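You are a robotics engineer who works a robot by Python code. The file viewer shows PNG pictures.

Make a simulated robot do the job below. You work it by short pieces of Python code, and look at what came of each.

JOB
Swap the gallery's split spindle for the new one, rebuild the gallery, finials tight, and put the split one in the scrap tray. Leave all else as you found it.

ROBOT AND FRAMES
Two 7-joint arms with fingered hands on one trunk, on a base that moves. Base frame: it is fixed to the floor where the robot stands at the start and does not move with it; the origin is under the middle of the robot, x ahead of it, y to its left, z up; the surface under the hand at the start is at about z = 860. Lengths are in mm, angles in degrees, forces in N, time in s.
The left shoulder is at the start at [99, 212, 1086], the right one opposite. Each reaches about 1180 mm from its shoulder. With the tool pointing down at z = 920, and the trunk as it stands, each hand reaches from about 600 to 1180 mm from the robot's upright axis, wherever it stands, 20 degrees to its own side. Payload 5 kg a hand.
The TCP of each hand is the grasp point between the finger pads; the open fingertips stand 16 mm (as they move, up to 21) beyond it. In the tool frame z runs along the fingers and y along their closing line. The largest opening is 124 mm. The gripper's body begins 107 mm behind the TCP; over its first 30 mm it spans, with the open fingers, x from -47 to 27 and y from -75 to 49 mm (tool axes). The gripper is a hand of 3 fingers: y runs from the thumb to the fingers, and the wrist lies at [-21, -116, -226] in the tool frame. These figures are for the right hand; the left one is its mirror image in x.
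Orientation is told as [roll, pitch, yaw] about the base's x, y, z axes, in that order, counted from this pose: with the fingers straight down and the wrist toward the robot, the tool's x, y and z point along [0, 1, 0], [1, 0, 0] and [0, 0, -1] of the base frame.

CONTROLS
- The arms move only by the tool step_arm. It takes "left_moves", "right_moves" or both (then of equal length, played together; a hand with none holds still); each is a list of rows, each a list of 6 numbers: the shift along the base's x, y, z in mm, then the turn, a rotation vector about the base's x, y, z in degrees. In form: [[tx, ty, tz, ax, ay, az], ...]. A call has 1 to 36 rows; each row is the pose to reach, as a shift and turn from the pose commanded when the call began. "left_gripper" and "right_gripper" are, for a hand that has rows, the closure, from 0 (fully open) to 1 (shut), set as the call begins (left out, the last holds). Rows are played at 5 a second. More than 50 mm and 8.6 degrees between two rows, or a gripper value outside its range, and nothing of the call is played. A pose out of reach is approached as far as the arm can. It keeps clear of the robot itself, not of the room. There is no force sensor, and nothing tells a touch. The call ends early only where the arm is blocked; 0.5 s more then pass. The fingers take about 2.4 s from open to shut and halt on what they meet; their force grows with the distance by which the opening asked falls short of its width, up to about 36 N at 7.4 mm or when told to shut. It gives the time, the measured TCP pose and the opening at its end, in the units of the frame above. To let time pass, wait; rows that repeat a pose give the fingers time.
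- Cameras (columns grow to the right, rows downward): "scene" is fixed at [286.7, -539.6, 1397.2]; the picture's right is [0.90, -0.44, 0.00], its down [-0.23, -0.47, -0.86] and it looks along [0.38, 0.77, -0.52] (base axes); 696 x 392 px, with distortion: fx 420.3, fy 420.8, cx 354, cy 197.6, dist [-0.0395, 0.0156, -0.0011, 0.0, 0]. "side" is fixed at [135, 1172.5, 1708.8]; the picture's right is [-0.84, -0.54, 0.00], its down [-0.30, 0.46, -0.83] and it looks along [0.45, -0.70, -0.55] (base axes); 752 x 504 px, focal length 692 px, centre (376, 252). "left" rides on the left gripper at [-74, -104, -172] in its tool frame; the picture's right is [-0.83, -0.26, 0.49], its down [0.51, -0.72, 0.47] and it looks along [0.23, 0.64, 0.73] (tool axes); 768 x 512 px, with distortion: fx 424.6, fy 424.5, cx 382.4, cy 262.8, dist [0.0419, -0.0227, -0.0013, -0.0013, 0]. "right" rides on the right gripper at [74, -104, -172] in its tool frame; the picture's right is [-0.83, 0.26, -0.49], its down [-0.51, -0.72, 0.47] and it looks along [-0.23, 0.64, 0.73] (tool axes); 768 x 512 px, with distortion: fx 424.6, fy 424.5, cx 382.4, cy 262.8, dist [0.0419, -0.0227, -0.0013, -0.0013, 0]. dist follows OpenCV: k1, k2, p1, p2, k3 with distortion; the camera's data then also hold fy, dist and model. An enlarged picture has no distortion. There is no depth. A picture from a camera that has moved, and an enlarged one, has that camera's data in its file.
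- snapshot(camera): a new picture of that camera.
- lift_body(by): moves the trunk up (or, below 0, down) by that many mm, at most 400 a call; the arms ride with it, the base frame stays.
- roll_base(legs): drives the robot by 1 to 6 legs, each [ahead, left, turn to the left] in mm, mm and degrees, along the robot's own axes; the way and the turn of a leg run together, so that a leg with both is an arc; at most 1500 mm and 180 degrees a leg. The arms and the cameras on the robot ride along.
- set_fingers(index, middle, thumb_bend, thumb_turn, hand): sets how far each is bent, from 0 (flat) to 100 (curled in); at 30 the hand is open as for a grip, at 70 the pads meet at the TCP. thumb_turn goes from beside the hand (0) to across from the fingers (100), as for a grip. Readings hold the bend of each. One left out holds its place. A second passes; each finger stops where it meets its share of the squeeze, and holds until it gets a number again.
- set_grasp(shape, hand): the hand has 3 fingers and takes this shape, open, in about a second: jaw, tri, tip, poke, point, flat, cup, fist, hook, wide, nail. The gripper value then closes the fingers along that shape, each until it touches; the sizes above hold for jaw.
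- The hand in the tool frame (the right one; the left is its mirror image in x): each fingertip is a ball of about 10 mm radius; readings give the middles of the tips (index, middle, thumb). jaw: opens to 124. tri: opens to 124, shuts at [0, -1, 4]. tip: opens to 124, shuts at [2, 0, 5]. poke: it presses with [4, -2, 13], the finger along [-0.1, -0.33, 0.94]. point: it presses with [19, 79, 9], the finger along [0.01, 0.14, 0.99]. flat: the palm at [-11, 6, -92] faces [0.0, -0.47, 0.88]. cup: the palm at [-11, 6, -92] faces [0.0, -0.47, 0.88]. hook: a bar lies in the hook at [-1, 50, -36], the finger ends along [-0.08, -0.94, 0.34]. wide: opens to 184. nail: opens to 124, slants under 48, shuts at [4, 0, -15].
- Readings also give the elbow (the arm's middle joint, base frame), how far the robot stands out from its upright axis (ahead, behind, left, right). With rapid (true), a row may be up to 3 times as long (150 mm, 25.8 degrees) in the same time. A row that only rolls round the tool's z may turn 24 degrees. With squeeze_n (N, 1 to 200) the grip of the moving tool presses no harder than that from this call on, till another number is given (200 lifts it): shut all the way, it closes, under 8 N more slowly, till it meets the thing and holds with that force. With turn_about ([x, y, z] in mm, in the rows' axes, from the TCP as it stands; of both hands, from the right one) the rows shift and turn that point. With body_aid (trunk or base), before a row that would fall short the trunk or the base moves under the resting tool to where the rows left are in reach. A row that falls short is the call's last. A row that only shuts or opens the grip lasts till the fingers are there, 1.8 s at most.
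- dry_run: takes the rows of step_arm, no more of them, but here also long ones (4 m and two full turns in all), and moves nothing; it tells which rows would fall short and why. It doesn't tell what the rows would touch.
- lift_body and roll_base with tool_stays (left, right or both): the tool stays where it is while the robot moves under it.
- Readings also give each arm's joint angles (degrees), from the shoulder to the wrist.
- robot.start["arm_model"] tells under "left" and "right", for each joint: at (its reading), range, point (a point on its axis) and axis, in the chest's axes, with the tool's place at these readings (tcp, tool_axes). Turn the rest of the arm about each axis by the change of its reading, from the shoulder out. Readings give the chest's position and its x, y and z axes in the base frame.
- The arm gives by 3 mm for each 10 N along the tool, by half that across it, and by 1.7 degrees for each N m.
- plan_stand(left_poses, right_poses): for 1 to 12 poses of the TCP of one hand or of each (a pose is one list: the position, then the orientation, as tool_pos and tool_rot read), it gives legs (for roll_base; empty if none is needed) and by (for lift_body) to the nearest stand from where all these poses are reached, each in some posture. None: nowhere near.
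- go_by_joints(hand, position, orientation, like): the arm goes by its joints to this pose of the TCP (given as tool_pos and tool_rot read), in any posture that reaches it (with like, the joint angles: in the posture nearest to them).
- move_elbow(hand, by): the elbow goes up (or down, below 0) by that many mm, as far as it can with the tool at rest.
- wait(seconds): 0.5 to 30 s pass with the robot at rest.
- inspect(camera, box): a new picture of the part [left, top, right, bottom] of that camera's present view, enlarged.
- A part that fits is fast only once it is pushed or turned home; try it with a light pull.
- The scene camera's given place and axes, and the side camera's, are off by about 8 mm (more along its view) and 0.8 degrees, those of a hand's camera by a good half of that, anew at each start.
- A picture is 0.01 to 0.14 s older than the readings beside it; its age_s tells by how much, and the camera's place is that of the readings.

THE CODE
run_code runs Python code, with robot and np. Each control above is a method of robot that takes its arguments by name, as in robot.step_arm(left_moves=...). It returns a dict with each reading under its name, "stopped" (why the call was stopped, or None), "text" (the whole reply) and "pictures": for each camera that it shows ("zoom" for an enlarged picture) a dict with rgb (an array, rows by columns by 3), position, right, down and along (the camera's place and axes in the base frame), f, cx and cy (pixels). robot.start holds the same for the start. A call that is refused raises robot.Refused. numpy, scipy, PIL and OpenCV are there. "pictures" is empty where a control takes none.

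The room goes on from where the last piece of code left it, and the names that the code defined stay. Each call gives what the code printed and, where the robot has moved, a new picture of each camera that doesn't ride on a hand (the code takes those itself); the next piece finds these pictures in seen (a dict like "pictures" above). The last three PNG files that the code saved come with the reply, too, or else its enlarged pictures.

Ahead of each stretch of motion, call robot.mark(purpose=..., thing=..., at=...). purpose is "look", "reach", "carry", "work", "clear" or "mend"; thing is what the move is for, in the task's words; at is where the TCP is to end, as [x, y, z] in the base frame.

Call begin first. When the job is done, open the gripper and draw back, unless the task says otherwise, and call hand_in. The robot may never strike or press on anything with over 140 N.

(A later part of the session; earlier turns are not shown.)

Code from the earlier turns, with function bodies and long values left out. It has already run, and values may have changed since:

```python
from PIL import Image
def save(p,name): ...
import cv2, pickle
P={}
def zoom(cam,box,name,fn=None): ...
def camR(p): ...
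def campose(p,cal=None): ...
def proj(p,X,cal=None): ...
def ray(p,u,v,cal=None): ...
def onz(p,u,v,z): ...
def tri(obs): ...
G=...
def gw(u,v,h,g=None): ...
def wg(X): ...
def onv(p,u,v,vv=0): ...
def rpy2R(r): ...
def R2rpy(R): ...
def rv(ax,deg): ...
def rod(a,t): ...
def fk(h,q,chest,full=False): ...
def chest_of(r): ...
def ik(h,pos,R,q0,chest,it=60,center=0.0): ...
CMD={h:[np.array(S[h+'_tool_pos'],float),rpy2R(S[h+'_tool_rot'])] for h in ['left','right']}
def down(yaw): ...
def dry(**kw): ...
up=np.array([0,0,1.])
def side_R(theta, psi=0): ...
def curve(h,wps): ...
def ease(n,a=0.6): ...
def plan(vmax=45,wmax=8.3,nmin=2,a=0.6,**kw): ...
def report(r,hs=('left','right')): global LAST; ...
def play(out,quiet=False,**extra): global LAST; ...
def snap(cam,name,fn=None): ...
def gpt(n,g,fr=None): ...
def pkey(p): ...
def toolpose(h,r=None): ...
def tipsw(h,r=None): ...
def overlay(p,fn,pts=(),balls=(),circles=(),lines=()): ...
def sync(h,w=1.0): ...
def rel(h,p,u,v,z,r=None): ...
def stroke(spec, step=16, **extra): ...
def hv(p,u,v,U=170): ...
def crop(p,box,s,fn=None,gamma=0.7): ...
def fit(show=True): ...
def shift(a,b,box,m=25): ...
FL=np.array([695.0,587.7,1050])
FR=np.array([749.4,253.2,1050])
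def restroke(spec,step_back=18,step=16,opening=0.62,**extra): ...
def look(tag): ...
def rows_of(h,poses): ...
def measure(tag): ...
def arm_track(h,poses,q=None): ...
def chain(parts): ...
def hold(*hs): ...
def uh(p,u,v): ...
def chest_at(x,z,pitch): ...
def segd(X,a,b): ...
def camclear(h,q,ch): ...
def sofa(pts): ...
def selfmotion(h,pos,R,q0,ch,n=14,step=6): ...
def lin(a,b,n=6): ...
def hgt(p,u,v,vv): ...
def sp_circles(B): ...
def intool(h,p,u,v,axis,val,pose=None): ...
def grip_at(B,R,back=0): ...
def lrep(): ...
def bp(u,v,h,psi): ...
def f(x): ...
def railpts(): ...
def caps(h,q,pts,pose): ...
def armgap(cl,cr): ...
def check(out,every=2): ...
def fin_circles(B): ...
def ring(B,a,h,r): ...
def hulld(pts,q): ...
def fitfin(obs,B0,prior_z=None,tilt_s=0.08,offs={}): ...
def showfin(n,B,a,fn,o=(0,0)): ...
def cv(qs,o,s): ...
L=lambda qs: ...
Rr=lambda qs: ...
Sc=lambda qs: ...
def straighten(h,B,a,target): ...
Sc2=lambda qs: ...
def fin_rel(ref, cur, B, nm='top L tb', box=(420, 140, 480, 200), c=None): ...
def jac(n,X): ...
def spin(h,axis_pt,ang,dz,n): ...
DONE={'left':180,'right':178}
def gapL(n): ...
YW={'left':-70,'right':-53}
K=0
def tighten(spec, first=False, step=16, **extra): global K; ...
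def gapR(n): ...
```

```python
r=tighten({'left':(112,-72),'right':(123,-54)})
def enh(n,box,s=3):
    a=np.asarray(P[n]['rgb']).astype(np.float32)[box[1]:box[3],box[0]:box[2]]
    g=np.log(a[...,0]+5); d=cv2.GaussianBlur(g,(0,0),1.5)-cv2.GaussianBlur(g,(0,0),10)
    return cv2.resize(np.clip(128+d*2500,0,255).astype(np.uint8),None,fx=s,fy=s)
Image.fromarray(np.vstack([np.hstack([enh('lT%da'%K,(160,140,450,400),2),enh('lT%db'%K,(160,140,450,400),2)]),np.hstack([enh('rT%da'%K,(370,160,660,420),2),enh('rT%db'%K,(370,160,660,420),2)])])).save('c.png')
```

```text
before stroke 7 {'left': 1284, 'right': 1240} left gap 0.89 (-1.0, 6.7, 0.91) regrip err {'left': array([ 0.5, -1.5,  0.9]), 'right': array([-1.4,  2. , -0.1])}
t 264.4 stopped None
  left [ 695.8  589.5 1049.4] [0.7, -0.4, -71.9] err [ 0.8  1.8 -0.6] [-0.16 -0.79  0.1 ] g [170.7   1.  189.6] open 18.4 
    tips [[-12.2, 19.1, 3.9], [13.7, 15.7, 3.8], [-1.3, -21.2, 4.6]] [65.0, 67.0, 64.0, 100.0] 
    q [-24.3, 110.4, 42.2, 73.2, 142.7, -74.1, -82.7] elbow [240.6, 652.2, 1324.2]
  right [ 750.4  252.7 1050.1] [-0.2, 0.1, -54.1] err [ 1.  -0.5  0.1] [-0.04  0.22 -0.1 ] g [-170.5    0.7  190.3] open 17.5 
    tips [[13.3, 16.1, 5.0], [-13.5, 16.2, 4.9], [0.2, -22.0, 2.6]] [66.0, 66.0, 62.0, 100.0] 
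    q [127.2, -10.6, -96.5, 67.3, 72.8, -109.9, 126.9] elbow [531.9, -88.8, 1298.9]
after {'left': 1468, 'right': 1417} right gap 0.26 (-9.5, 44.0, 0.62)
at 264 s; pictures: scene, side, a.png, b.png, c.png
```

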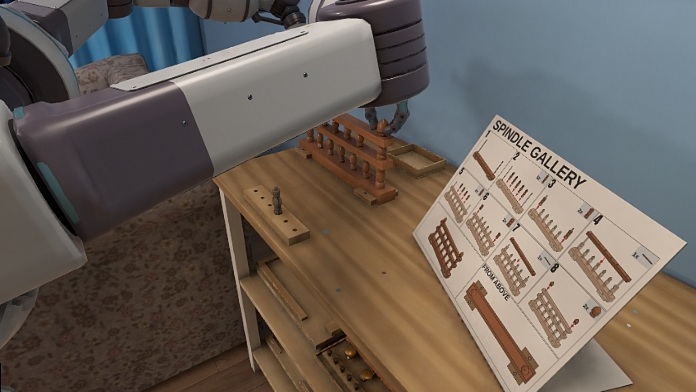

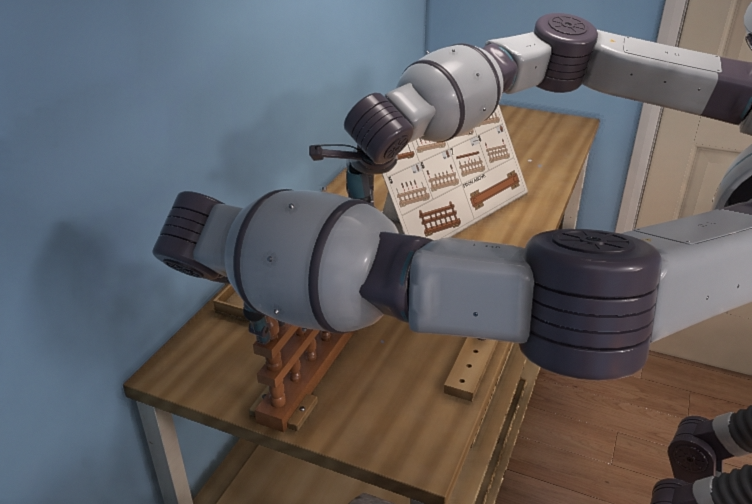

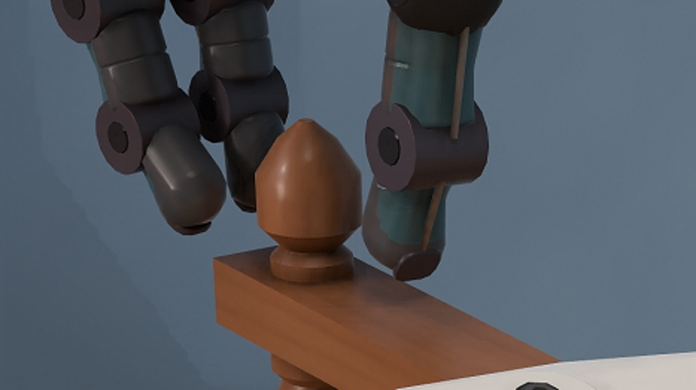

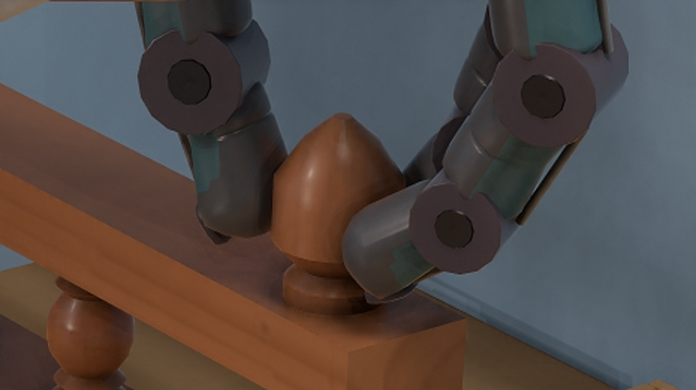

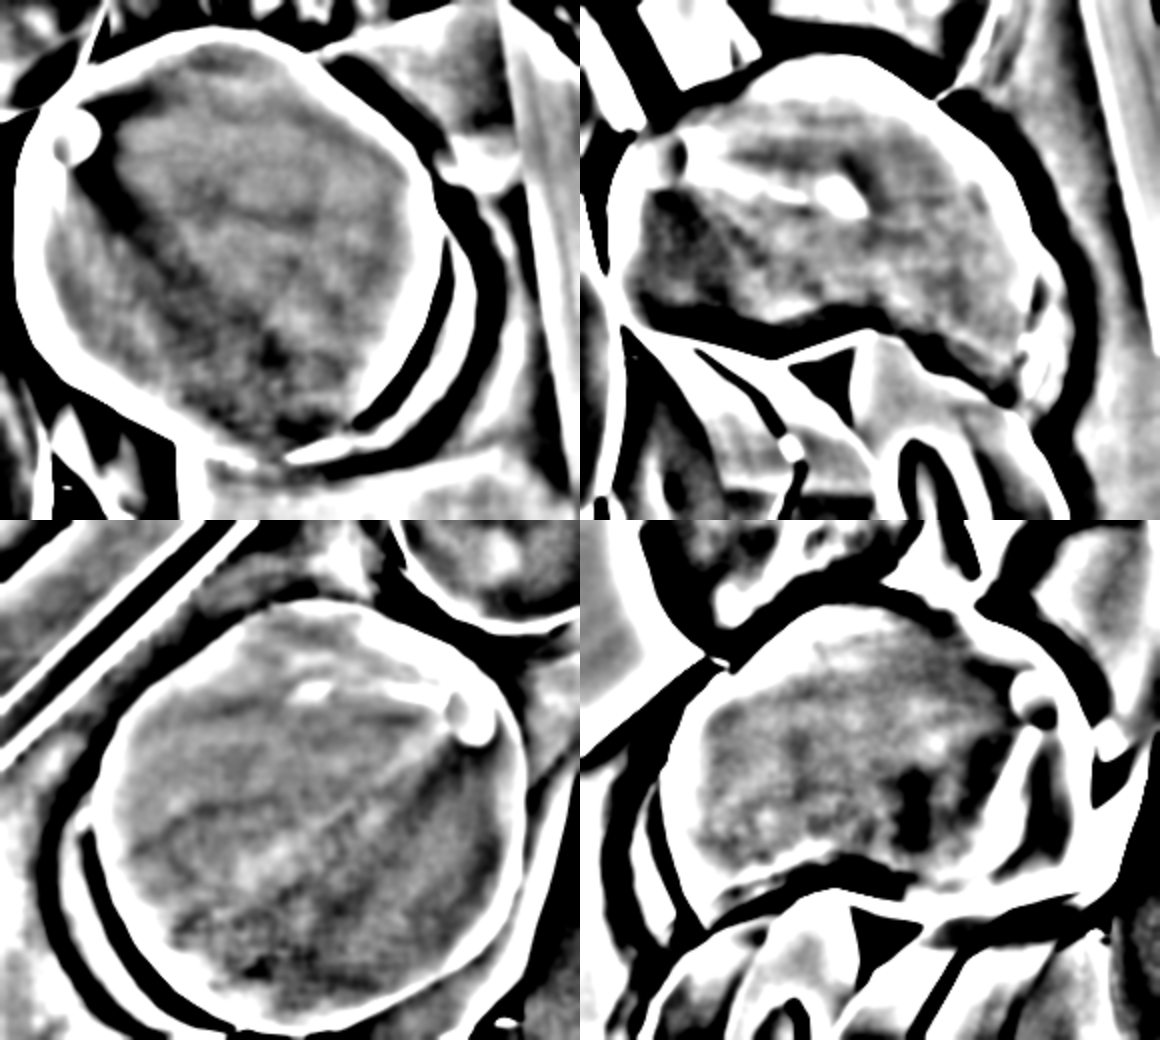

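```python
robot.mark(purpose='work',thing='tighten the finials',at=[float(x) for x in FR])
o=stroke({'left':(CMD['left'][0].copy(),FL,YW['left'],100),'right':(CMD['right'][0].copy(),FR,YW['right'],110)},18)
o={h:[(CMD[h][0].copy(),CMD[h][1].copy())]+ps for h,ps in o.items()}
r=play(o,quiet=True,left_gripper=0.62,right_gripper=0.62); YW={'left':100,'right':110}
zoom('scene',[280,72,344,108],'sV0','a.png'); print('left gap',gapL('sV0'))
r=play({h:[(CMD[h][0].copy(),CMD[h][1].copy())] for h in CMD},left_gripper=1.0,right_gripper=1.0,squeeze_n=200)
def shots(tag):
    for h,box in [('left',[352,292,442,382]),('right',[330,292,420,382])]:
        ims=[zoom(h,box,h[0]+tag) for _ in range(3)]; P[h[0]+tag]['rgb']=np.mean([np.asarray(p['rgb'],float) for p in ims],0)
shots('V0')
def turn(ang,hs=('left','right')):
    r=play(stroke({h:(CMD[h][0].copy(),CMD[h][0].copy(),YW[h],YW[h]-ang) for h in hs},10))
    for h in hs: YW[h]-=ang
    return r
r=turn(45); shots('V1')
def enh2(n,s=1):
    a=np.asarray(P[n]['rgb']).astype(np.float32); g=np.log(a[...,0]+5); d=cv2.GaussianBlur(g,(0,0),2)-cv2.GaussianBlur(g,(0,0),14)
    return np.clip(128+d*2500,0,255).astype(np.uint8)[60:480,30:730]
Image.fromarray(np.vstack([np.hstack([enh2('lV0'),enh2('lV1')]),np.hstack([enh2('rV0'),enh2('rV1')])])).save('c.png')
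Image.fromarray(np.vstack([np.hstack([crop(P['lV0'],(30,60,730,480),1),crop(P['lV1'],(30,60,730,480),1)]),np.hstack([crop(P['rV0'],(30,60,730,480),1),crop(P['rV1'],(30,60,730,480),1)])])).save('b.png')
```

```text
left gap 0.5932258064516129
t 271.8 stopped None
  left [ 695.6  586.6 1050.8] [0.1, 0.1, 99.9] err [ 0.6 -1.1  0.8] [-0.12  0.08 -0.1 ] g [167.9   0.3 191. ] open 19.3 
    tips [[-11.8, 20.1, 3.7], [12.6, 18.3, 4.9], [0.3, -19.6, 3.4]] [64.0, 65.0, 63.0, 100.0] 
    q [-17.2, 123.0, 32.1, 95.4, 81.7, -93.0, 127.0] elbow [291.5, 603.6, 1405.0]
  right [ 750.5  253.  1048.4] [-0.3, -0.2, 110.1] err [ 1.1 -0.2 -1.6] [ 0.29 -0.21  0.1 ] g [-170.2    0.9  188.6] open 13.0 
    tips [[12.3, 14.2, 4.5], [-10.9, 17.5, 4.9], [0.8, -21.2, 4.2]] [66.0, 65.0, 64.0, 100.0] 
    q [114.4, 3.4, -77.7, 63.5, 110.3, -75.6, -52.7] elbow [554.5, -208.2, 1207.9]
t 273.4 stopped None
  left [ 693.3  588.3 1049.1] [0.3, 0.1, 55.2] err [-1.7  0.6 -0.9] [0.09 0.3  0.2 ] g [169.9  -1.7 189.3] open 17.5 
    tips [[-13.4, 19.3, 4.1], [14.2, 16.4, 4.4], [-2.8, -19.1, 2.7]] [64.0, 67.0, 64.0, 100.0] 
    q [-7.7, 109.7, 29.3, 105.8, 65.6, -75.0, 89.1] elbow [202.6, 658.0, 1356.7]
  right [ 749.6  253.4 1048.5] [-0.2, 0.0, 65.4] err [ 0.2  0.2 -1.5] [-0.08 -0.18  0.4 ] g [-169.7    0.   188.7] open 12.4 
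    tips [[12.3, 14.2, 4.5], [-11.6, 17.9, 5.1], [-1.1, -20.7, 4.1]] [67.0, 64.0, 64.0, 100.0] 
    q [121.4, 11.2, -89.4, 83.0, 88.4, -54.9, 8.0] elbow [548.8, -270.8, 1258.4]
at 273 s; pictures: scene, side, a.png, c.png, b.png
```

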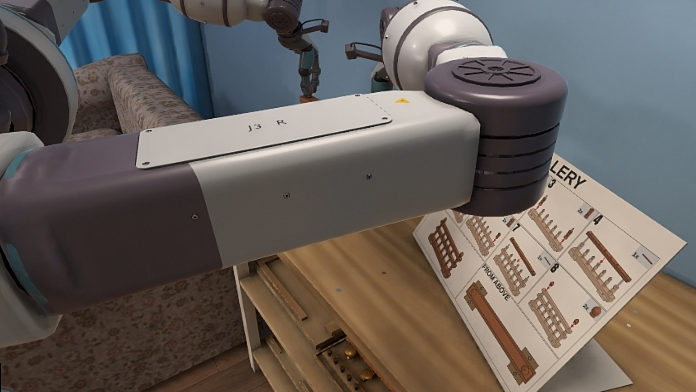

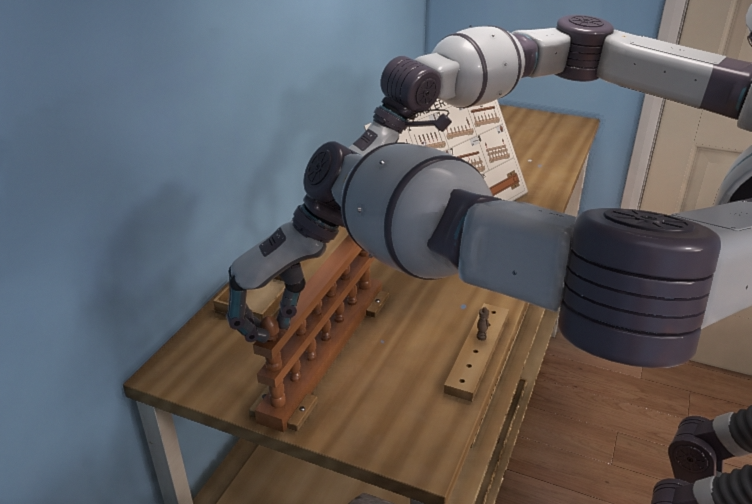

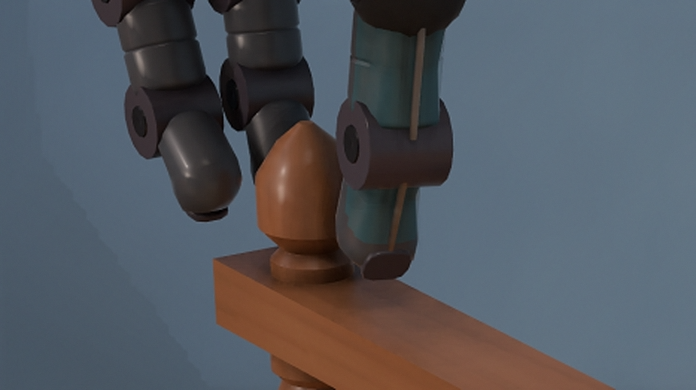

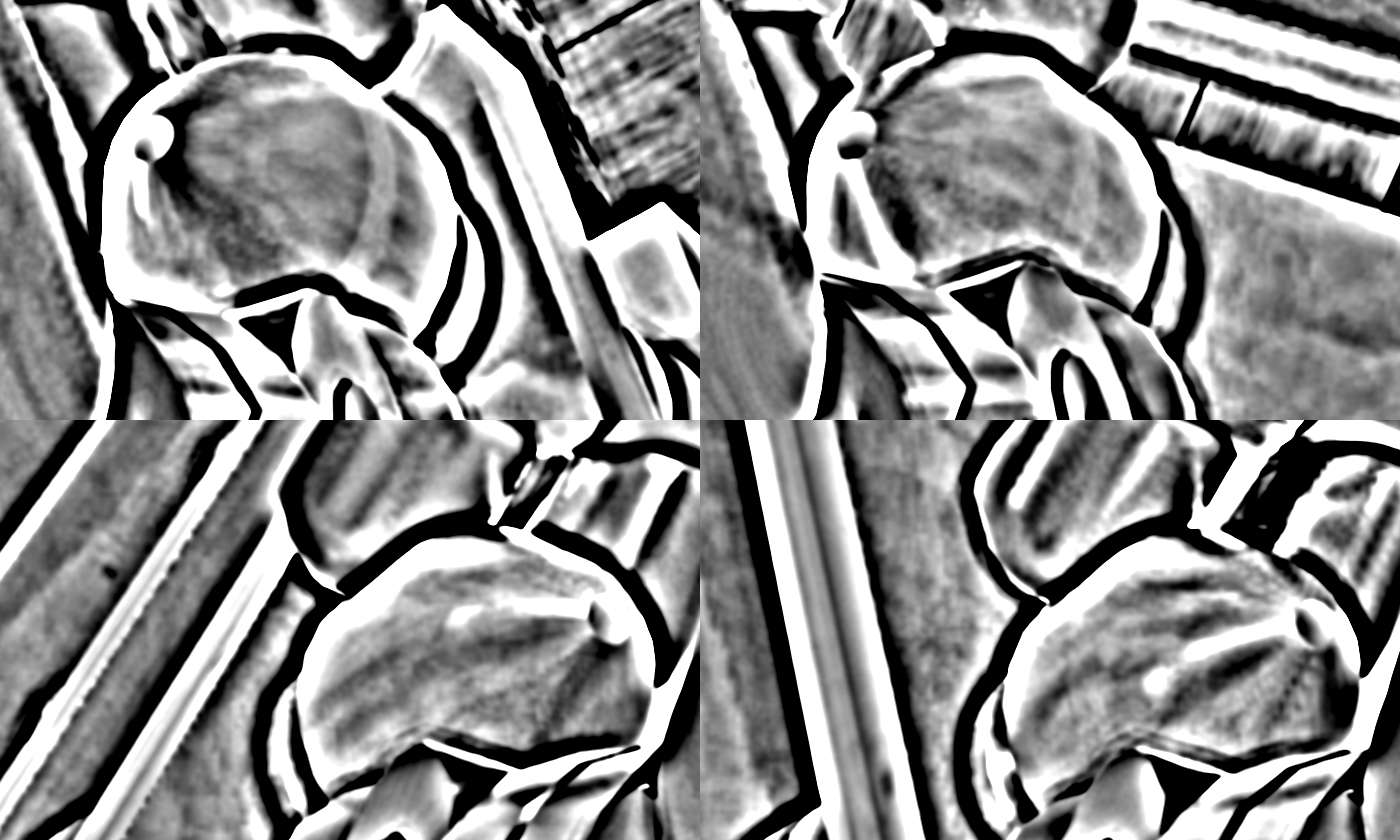

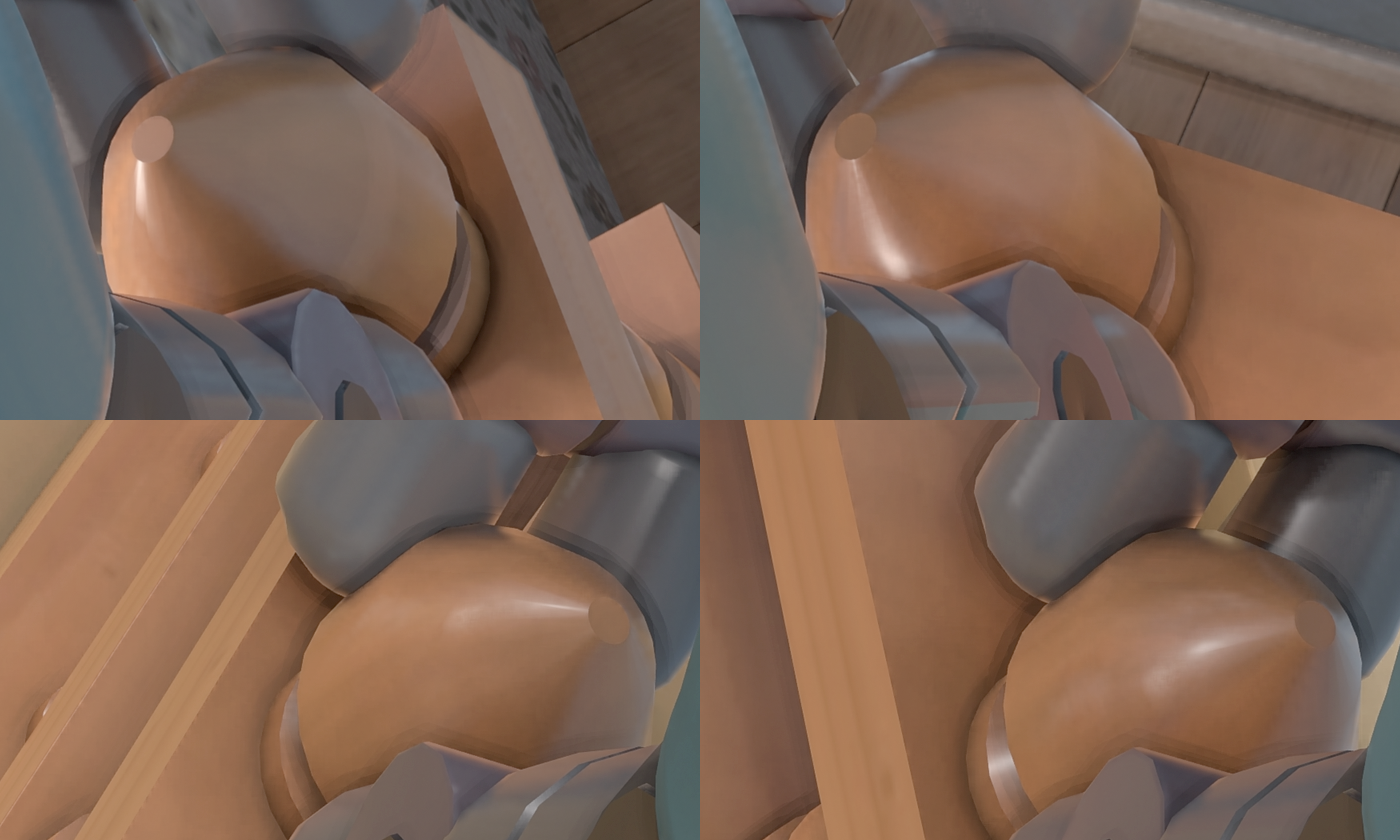

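```python
def unwrap(n,rodxy,tip_px=None,gap=0.0):
    p=dict(P[n]); B=np.r_[rodxy[:2],G['z']+165.4+gap]
    if tip_px is not None:
        o=np.array(tip_px)-proj(p,B+up*40.4)[0]; p['cx']+=o[0]; p['cy']+=o[1]
    hs=np.linspace(14.5,35,42); rs=np.interp(hs,[14,26,36,40.4],[14,14,7.8,2]); th=np.radians(np.arange(0,360,1.0))
    X=np.stack([B[0]+rs[:,None]*np.cos(th),B[1]+rs[:,None]*np.sin(th),B[2]+hs[:,None]+0*th],-1)
    uv=proj(p,X.reshape(-1,3)).reshape(len(hs),len(th),2).astype(np.float32)
    im=cv2.remap(cv2.GaussianBlur(np.asarray(P[n]['rgb'],np.float32),(0,0),1.2),uv[...,0],uv[...,1],cv2.INTER_LINEAR)
    o_,_=campose(p); w=o_-X; w/=np.linalg.norm(w,axis=-1,keepdims=True); nz=np.where(hs>26,0.53,0)[:,None]; nr=np.sqrt(1-nz**2)
    vis=(nr*np.cos(th)*w[...,0]+nr*np.sin(th)*w[...,1]+nz*w[...,2])>0.25
    wood=(im[...,0]>1.45*im[...,2])&(im[...,0]>1.25*im[...,1])
    m=cv2.erode((vis&wood).astype(np.uint8),np.ones((3,5)))>0
    g=np.log(im[...,0]+3); 
    def sm(a,s): 
        A_=np.tile(a*m,(1,3)); M=np.tile(m.astype(np.float32),(1,3)); k=lambda x:cv2.GaussianBlur(x.astype(np.float32),(0,0),sigmaX=s,sigmaY=1.5)
        return (k(A_)/(k(M)+1e-6))[:,360:720]
    d=(sm(g,0.8)-sm(g,5))*m; d=np.clip(d,-0.02,0.02)
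    return d,m
def corr(a,b):
    (d1,m1),(d2,m2)=a,b; out=[]
    for s in range(-180,180):
        D=np.roll(d1,s,1); M=np.roll(m1,s,1)&m2
        out.append((D*d2)[M].sum()/np.sqrt((D[M]**2).sum()*(d2[M]**2).sum()+1e-12) if M.sum()>500 else 0)
    out=np.array(out); pk=[i for i in range(1,359) if out[i]>out[i-1] and out[i]>=out[i+1]]; pk.sort(key=lambda i:-out[i])
    return [(i-180,round(float(out[i]),2)) for i in pk[:4]]
U_={'lV0':unwrap('lV0',FL,(183,198)),'lV1':unwrap('lV1',FL,(185,196)),'rV0':unwrap('rV0',FR,(639,261)),'rV1':unwrap('rV1',FR,(645,263))}
print('left',corr(U_['lV0'],U_['lV1']),'right',corr(U_['rV0'],U_['rV1']))
def showu(keys,fn): Image.fromarray(cv2.resize(np.vstack([np.clip(128+U_[k][0]*6000,0,255)*U_[k][1] for k in keys]).astype(np.uint8),None,fx=3,fy=3)).save(fn)
showu(['lV0','lV1','rV0','rV1'],'a.png')
```

```text
left [(82, 0.59), (-36, 0.43), (-68, 0.21), (-100, 0.2)] right [(-42, 0.57), (50, 0.43), (-14, 0.41), (-117, 0.37)]
at 273 s; pictures: a.png
```

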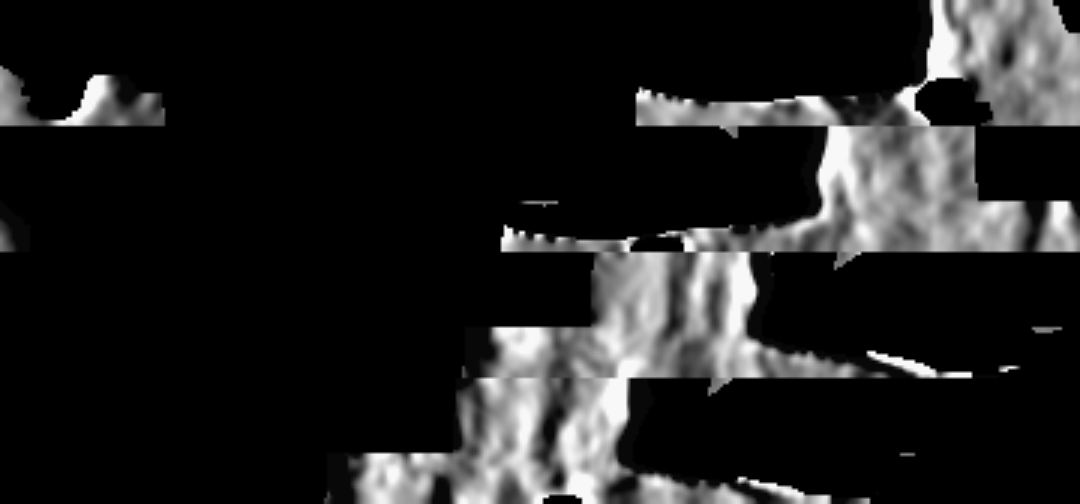

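```python
r=turn(45); shots('V2')
Image.fromarray(np.vstack([np.hstack([crop(P['lV1'],(30,60,730,480),1),crop(P['lV2'],(30,60,730,480),1)]),np.hstack([crop(P['rV1'],(30,60,730,480),1),crop(P['rV2'],(30,60,730,480),1)])])).save('b.png')
Image.fromarray(np.vstack([np.hstack([enh2('lV1'),enh2('lV2')]),np.hstack([enh2('rV1'),enh2('rV2')])])).save('c.png')
```

```text
t 274.9 stopped None
  left [ 693.4  589.8 1050. ] [0.2, -0.2, 10.4] err [-1.6  2.1  0. ] [ 0.23 -0.16  0.4 ] g [171.4  -1.3 190.2] open 17.6 
    tips [[-13.4, 19.3, 4.1], [13.3, 15.1, 4.0], [-2.8, -19.1, 2.7]] [64.0, 67.0, 64.0, 100.0] 
    q [-0.3, 98.3, 28.1, 103.2, 77.0, -55.6, 33.8] elbow [141.1, 682.0, 1286.7]
  right [ 749.9  254.8 1048.6] [0.0, -0.5, 20.6] err [ 0.5  1.6 -1.4] [ 0.17 -0.47  0.6 ] g [-168.3    0.6  188.8] open 11.7 
    tips [[12.8, 13.8, 5.0], [-6.9, 19.4, 5.7], [-3.6, -21.0, 3.3]] [67.0, 63.0, 63.0, 100.0] 
    q [128.4, 7.4, -96.9, 89.9, 65.4, -68.2, 69.4] elbow [546.8, -238.6, 1308.4]
at 275 s; pictures: scene, side, b.png, c.png
```

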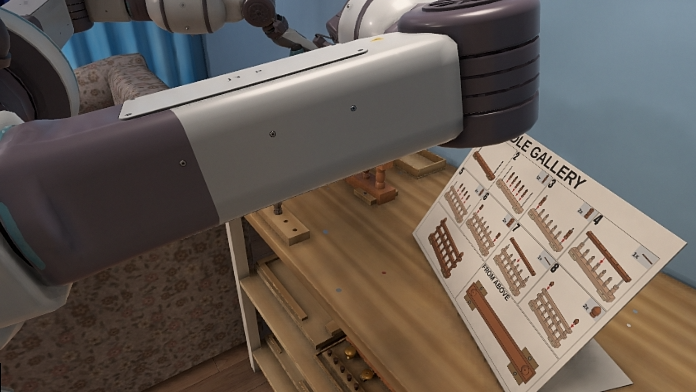

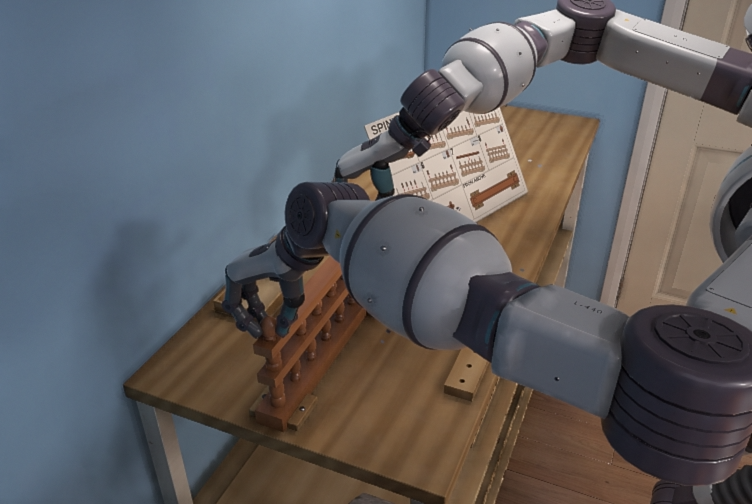

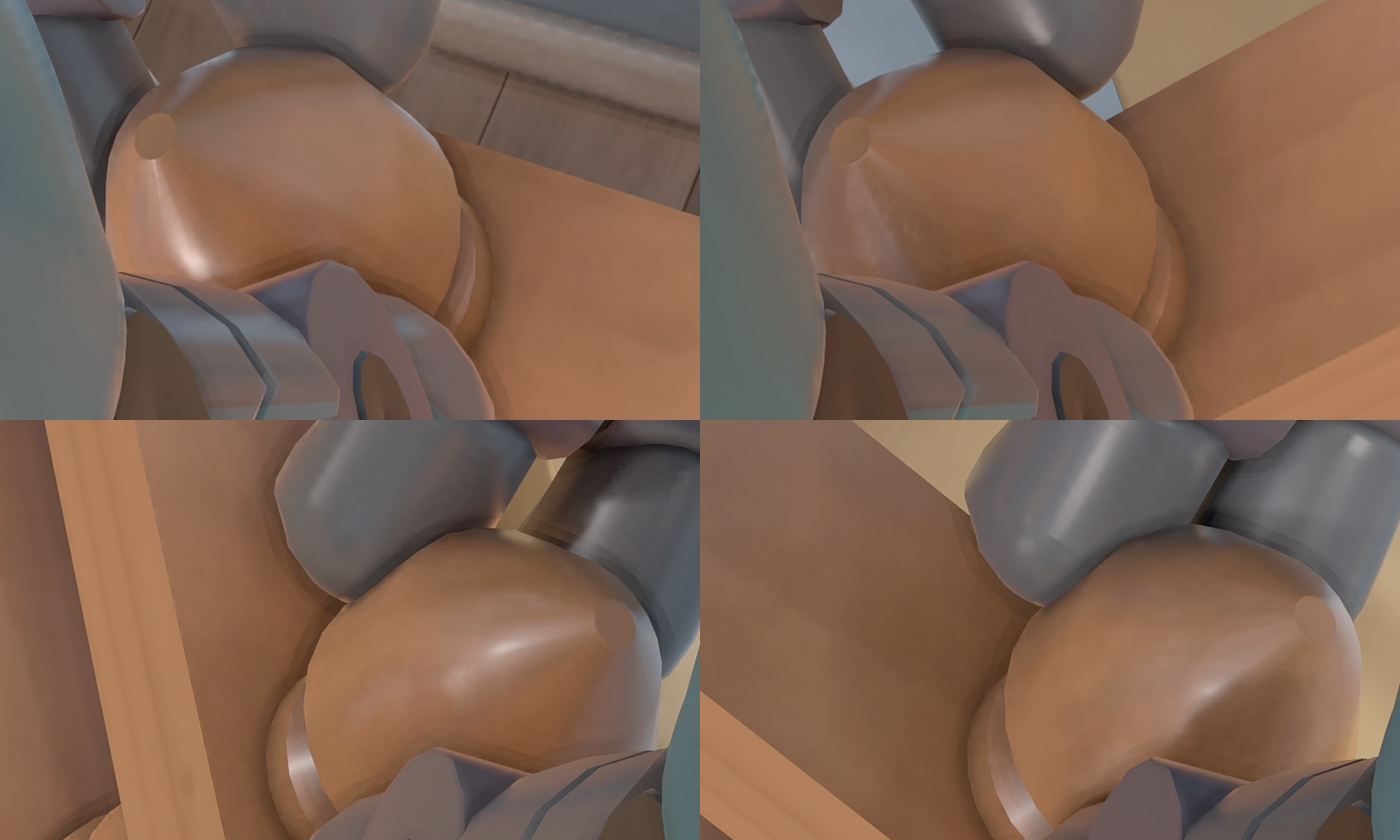

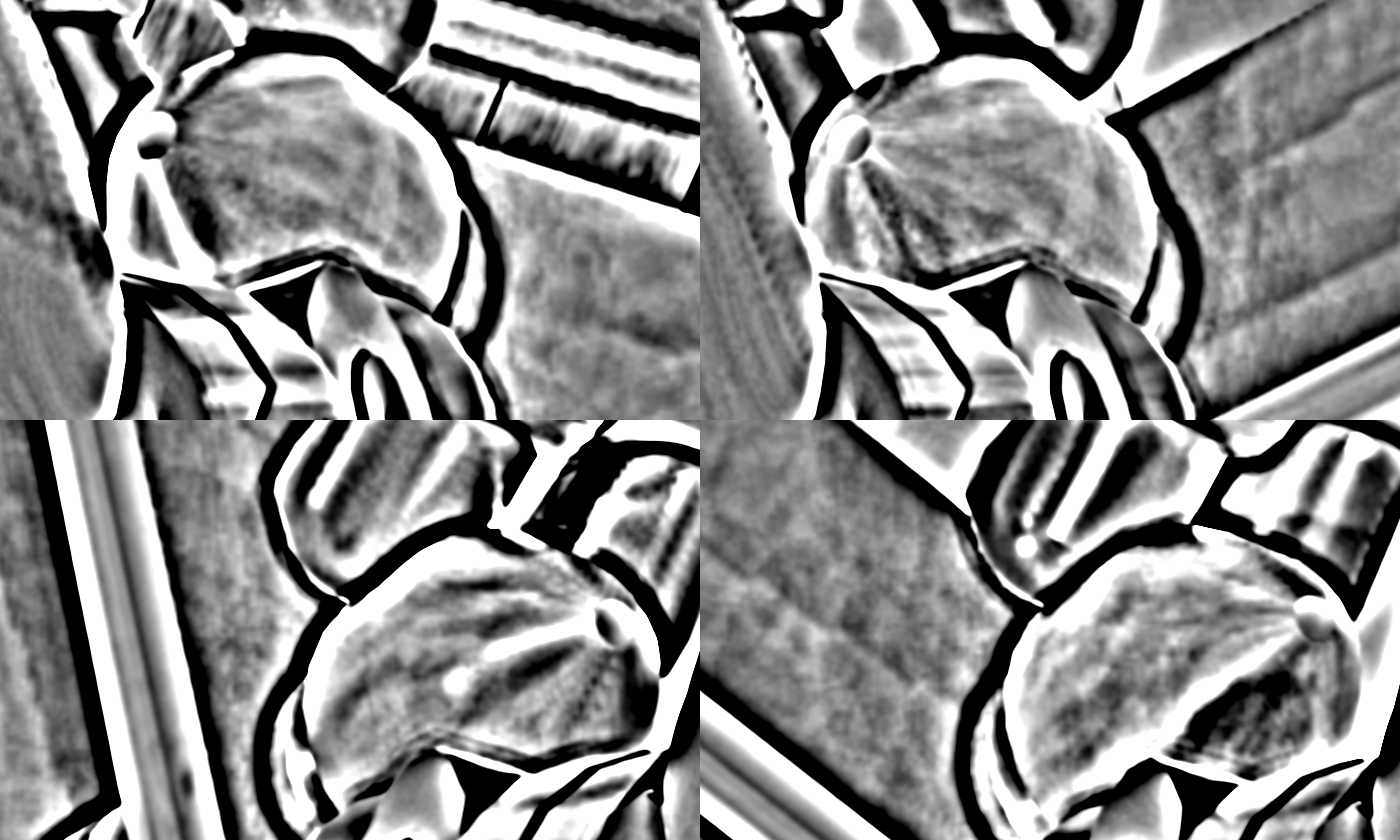

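```python
def unwrap(n,rodxy,tip_px=None,gap=0.0,er=25):
    p=dict(P[n]); B=np.r_[rodxy[:2],G['z']+165.4+gap]
    if tip_px is not None:
        o=np.array(tip_px)-proj(p,B+up*40.4)[0]; p['cx']+=o[0]; p['cy']+=o[1]
    hs=np.linspace(15.5,36,42); rs=np.interp(hs,[14,26,36,40.4],[14,14,7.8,2]); th=np.radians(np.arange(0,360,1.0))
    X=np.stack([B[0]+rs[:,None]*np.cos(th),B[1]+rs[:,None]*np.sin(th),B[2]+hs[:,None]+0*th],-1)
    uv=proj(p,X.reshape(-1,3)).reshape(len(hs),len(th),2).astype(np.float32)
    I=cv2.GaussianBlur(np.asarray(P[n]['rgb'],np.float32),(0,0),1.2)
    wood=((I[...,0]>1.35*I[...,2])&(I[...,0]>1.2*I[...,1])).astype(np.uint8); wood=cv2.erode(wood,cv2.getStructuringElement(cv2.MORPH_ELLIPSE,(2*er+1,2*er+1)))
    im=cv2.remap(I,uv[...,0],uv[...,1],cv2.INTER_LINEAR); wd=cv2.remap(wood,uv[...,0],uv[...,1],cv2.INTER_NEAREST)>0
    o_,_=campose(p); w=o_-X; w/=np.linalg.norm(w,axis=-1,keepdims=True); nz=np.where(hs>26,0.53,0)[:,None]; nr=np.sqrt(1-nz**2)
    m=((nr*np.cos(th)*w[...,0]+nr*np.sin(th)*w[...,1]+nz*w[...,2])>0.3)&wd
    g=np.log(np.maximum(im[...,0]-im[...,2],3))      # red minus blue: free of highlights
    def sm(a,s): 
        A_=np.tile(a*m,(1,3)); M=np.tile(m.astype(np.float32),(1,3)); k=lambda x:cv2.GaussianBlur(x.astype(np.float32),(0,0),sigmaX=s,sigmaY=1.5)
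        return (k(A_)/(k(M)+1e-6))[:,360:720]
    d=np.clip((sm(g,0.9)-sm(g,4))*m,-0.015,0.015)
    return d,m
TIP={'lV0':(183,198),'lV1':(185,196),'lV2':(181,200),'rV0':(639,261),'rV1':(645,263),'rV2':(645,260)}
U_={k:unwrap(k,FL if k[0]=='l' else FR,v) for k,v in TIP.items()}
for h in 'lr': print(h,corr(U_[h+'V0'],U_[h+'V1']),corr(U_[h+'V1'],U_[h+'V2']),corr(U_[h+'V0'],U_[h+'V2']))
def showu(keys,fn): Image.fromarray(cv2.resize(np.vstack([np.roll(np.clip(128+U_[k][0]*8000,0,255)*U_[k][1],-60 if k[0]=='l' else 0,1) for k in keys]).astype(np.uint8),None,fx=3,fy=3)).save(fn)
showu(list(TIP),'a.png')
```

```text
l [(69, 0.53), (16, 0.37), (-81, 0.3), (-46, 0.28)] [(-109, 0.39), (21, 0.33), (-58, 0.21), (-1, 0.13)] [(23, 0.38), (-141, 0.32), (-175, 0.22), (2, 0.19)]
r [(-44, 0.46), (23, 0.32), (-19, 0.27), (42, 0.23)] [(36, 0.37), (-101, 0.36), (-116, 0.29), (-78, 0.25)] [(-148, 0.43), (21, 0.33), (-56, 0.29), (-124, 0.27)]
at 275 s; pictures: a.png
```

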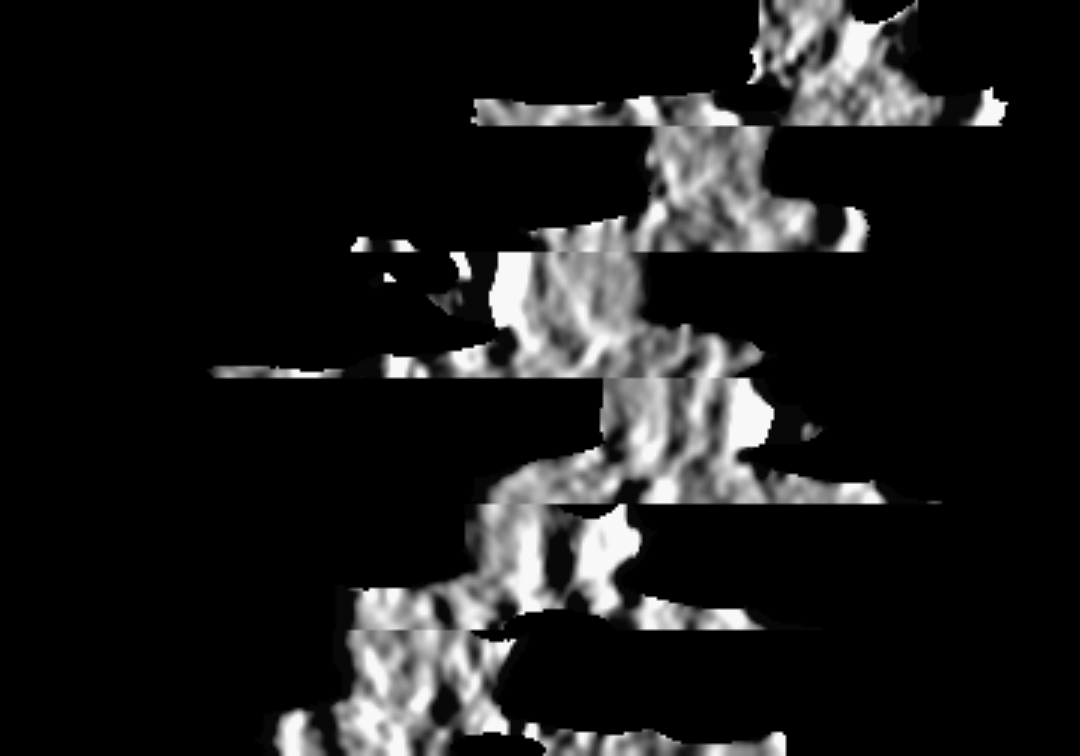

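```python
zoom('side',[240,305,300,345],'dV2')
r=turn(22); shots('V3'); zoom('side',[240,305,300,345],'dV3')
for h in 'lr':
    u,v=TIP[h+'V2']; s=shift(h+'V2',h+'V3',(u-30,v-32,u+30,v+32)); TIP[h+'V3']=(u+s[0],v+s[1]); print(s)
U_={k:unwrap(k,FL if k[0]=='l' else FR,v,er=30) for k,v in TIP.items()}
def corr2(a,b,rng):
    (d1,m1),(d2,m2)=a,b; out=[]
    for s in rng:
        D=np.roll(d1,s,1); M=np.roll(m1,s,1)&m2; out.append(round(float((D*d2)[M].sum()/np.sqrt((D[M]**2).sum()*(d2[M]**2).sum()+1e-12)),2))
    return dict(zip(rng,out))
for h in 'lr': print(h,corr2(U_[h+'V2'],U_[h+'V3'],range(-26,8,2)))
showu(['lV2','lV3','rV2','rV3'],'a.png')
Image.fromarray(np.vstack([np.hstack([enh2('lV2'),enh2('lV3')]),np.hstack([enh2('rV2'),enh2('rV3')])])).save('c.png')
```

```text
t 276.2 stopped None
  left [ 694.1  591.2 1050.6] [0.3, 0.0, -11.2] err [-0.9  3.5  0.6] [ 0.29 -0.06  0.8 ] g [172.7  -0.4 190.8] open 17.5 
    tips [[-13.5, 17.7, 3.9], [13.3, 15.1, 4.0], [-2.8, -19.1, 2.7]] [65.0, 67.0, 63.0, 100.0] 
    q [-2.0, 98.2, 29.7, 97.3, 96.4, -51.4, 0.3] elbow [145.0, 684.8, 1284.0]
  right [ 750.4  254.5 1048.7] [-0.1, -0.3, -1.5] err [ 1.   1.3 -1.3] [-0.11 -0.3   0.5 ] g [-168.7    1.   188.9] open 11.6 
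    tips [[12.8, 13.8, 5.0], [-7.5, 19.3, 6.0], [-1.0, -21.4, 2.3]] [67.0, 63.0, 63.0, 100.0] 
    q [129.9, 2.5, -97.9, 87.1, 64.6, -81.4, 89.7] elbow [545.0, -195.4, 1317.2]
(-2.0, 2.8, 0.94)
(-8.0, -6.0, 0.84)
l {-26: 0.38, -24: 0.51, -22: 0.51, -20: 0.36, -18: 0.18, -16: 0.06, -14: 0.01, -12: 0.03, -10: 0.1, -8: 0.12, -6: 0.09, -4: 0.02, -2: -0.06, 0: -0.14, 2: -0.21, 4: -0.25, 6: -0.24}
r {-26: 0.28, -24: 0.34, -22: 0.29, -20: 0.19, -18: 0.11, -16: 0.09, -14: 0.1, -12: 0.12, -10: 0.16, -8: 0.18, -6: 0.18, -4: 0.16, -2: 0.12, 0: 0.05, 2: -0.05, 4: -0.13, 6: -0.2}
at 276 s; pictures: scene, side, a.png, c.png
```

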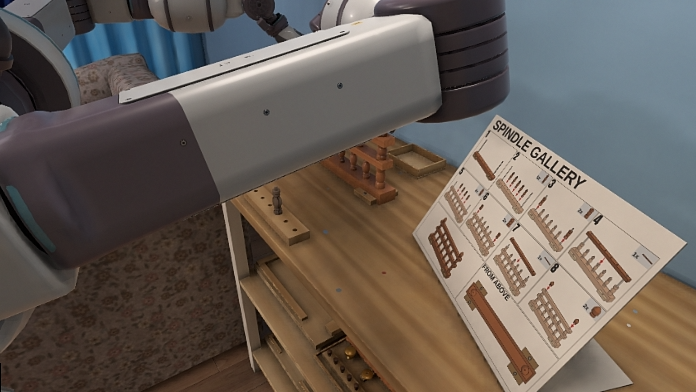

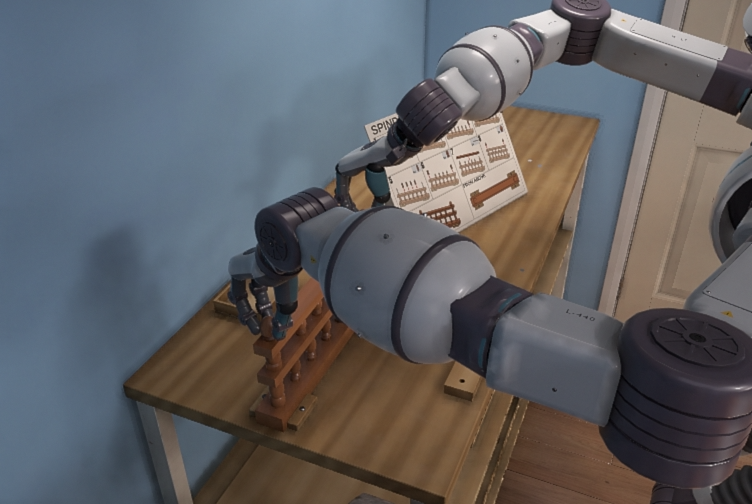

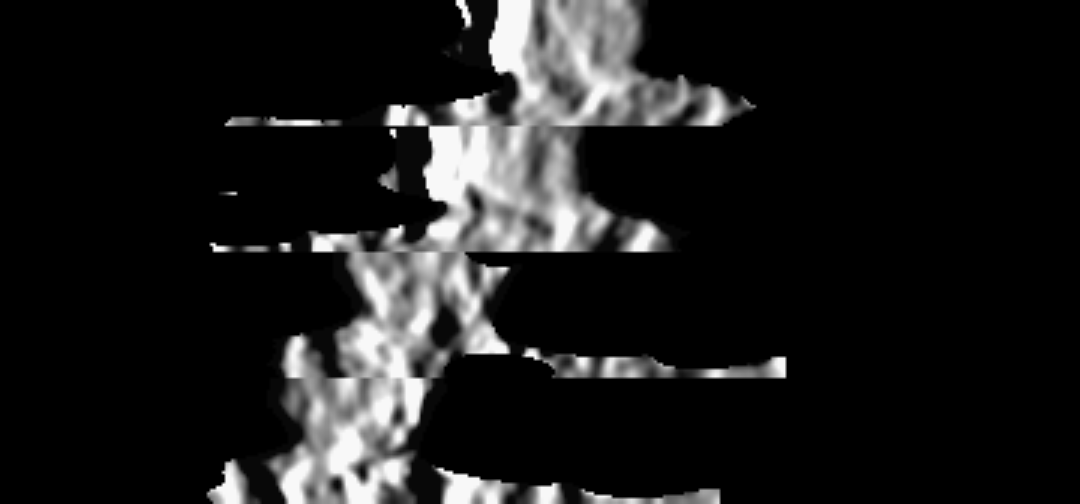

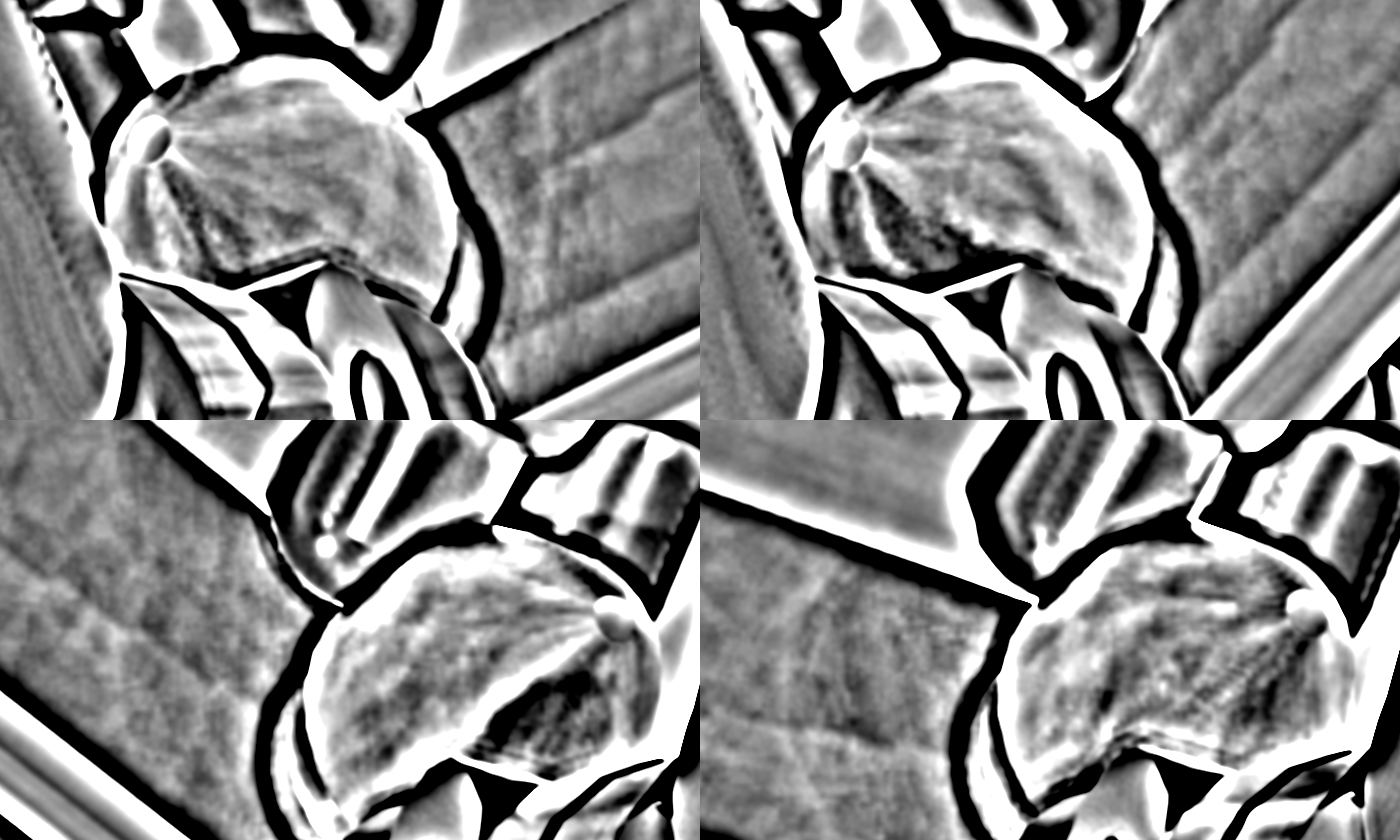

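```python
def enh3(n,box,s=2):
    a=np.asarray(P[n]['rgb']).astype(np.float32)[box[1]:box[3],box[0]:box[2]]; g=np.log(a[...,0]+5); d=cv2.GaussianBlur(g,(0,0),1.5)-cv2.GaussianBlur(g,(0,0),9)
    return cv2.cvtColor(cv2.resize(np.clip(128+d*2200,0,255).astype(np.uint8),None,fx=s,fy=s),cv2.COLOR_GRAY2RGB)
bx=(220,100,520,460)
Image.fromarray(np.vstack([np.hstack([crop(P['dV2'],bx,2),crop(P['dV3'],bx,2)]),np.hstack([enh3('dV2',bx),enh3('dV3',bx)])])).save('a.png')
def contour_r(n,rodxy,tip,h=14,r=14):
    # radial position of the lower rim's outline against the angle round the finial (world)
    p=dict(P[n]); B=np.r_[rodxy[:2],G['z']+165.4]; o=np.array(tip)-proj(p,B+up*40.4)[0]; p['cx']+=o[0]; p['cy']+=o[1]
    th=np.radians(np.arange(0,360,0.5)); rs=np.linspace(r-2.2,r+2.2,89)
    X=np.stack([B[0]+rs[:,None]*np.cos(th),B[1]+rs[:,None]*np.sin(th),B[2]+h+0*rs[:,None]*th],-1)
    uv=proj(p,X.reshape(-1,3)).reshape(len(rs),len(th),2).astype(np.float32)
    return cv2.remap(np.asarray(P[n]['rgb'],np.float32),uv[...,0],uv[...,1],cv2.INTER_CUBIC)
rows=[]
for k in ['lV1','lV2','lV3','rV1','rV2','rV3']:
    im=contour_r(k,FL if k[0]=='l' else FR,TIP[k]); im=im[:,400:720] if k[0]=='l' else im[:,160:480]
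    rows.append(cv2.resize((255*(np.clip(im,0,255)/255)**0.7).astype(np.uint8),None,fx=3.5,fy=1.8))
Image.fromarray(np.vstack(rows)).save('b.png')
```

```text
at 276 s; pictures: a.png, b.png
```

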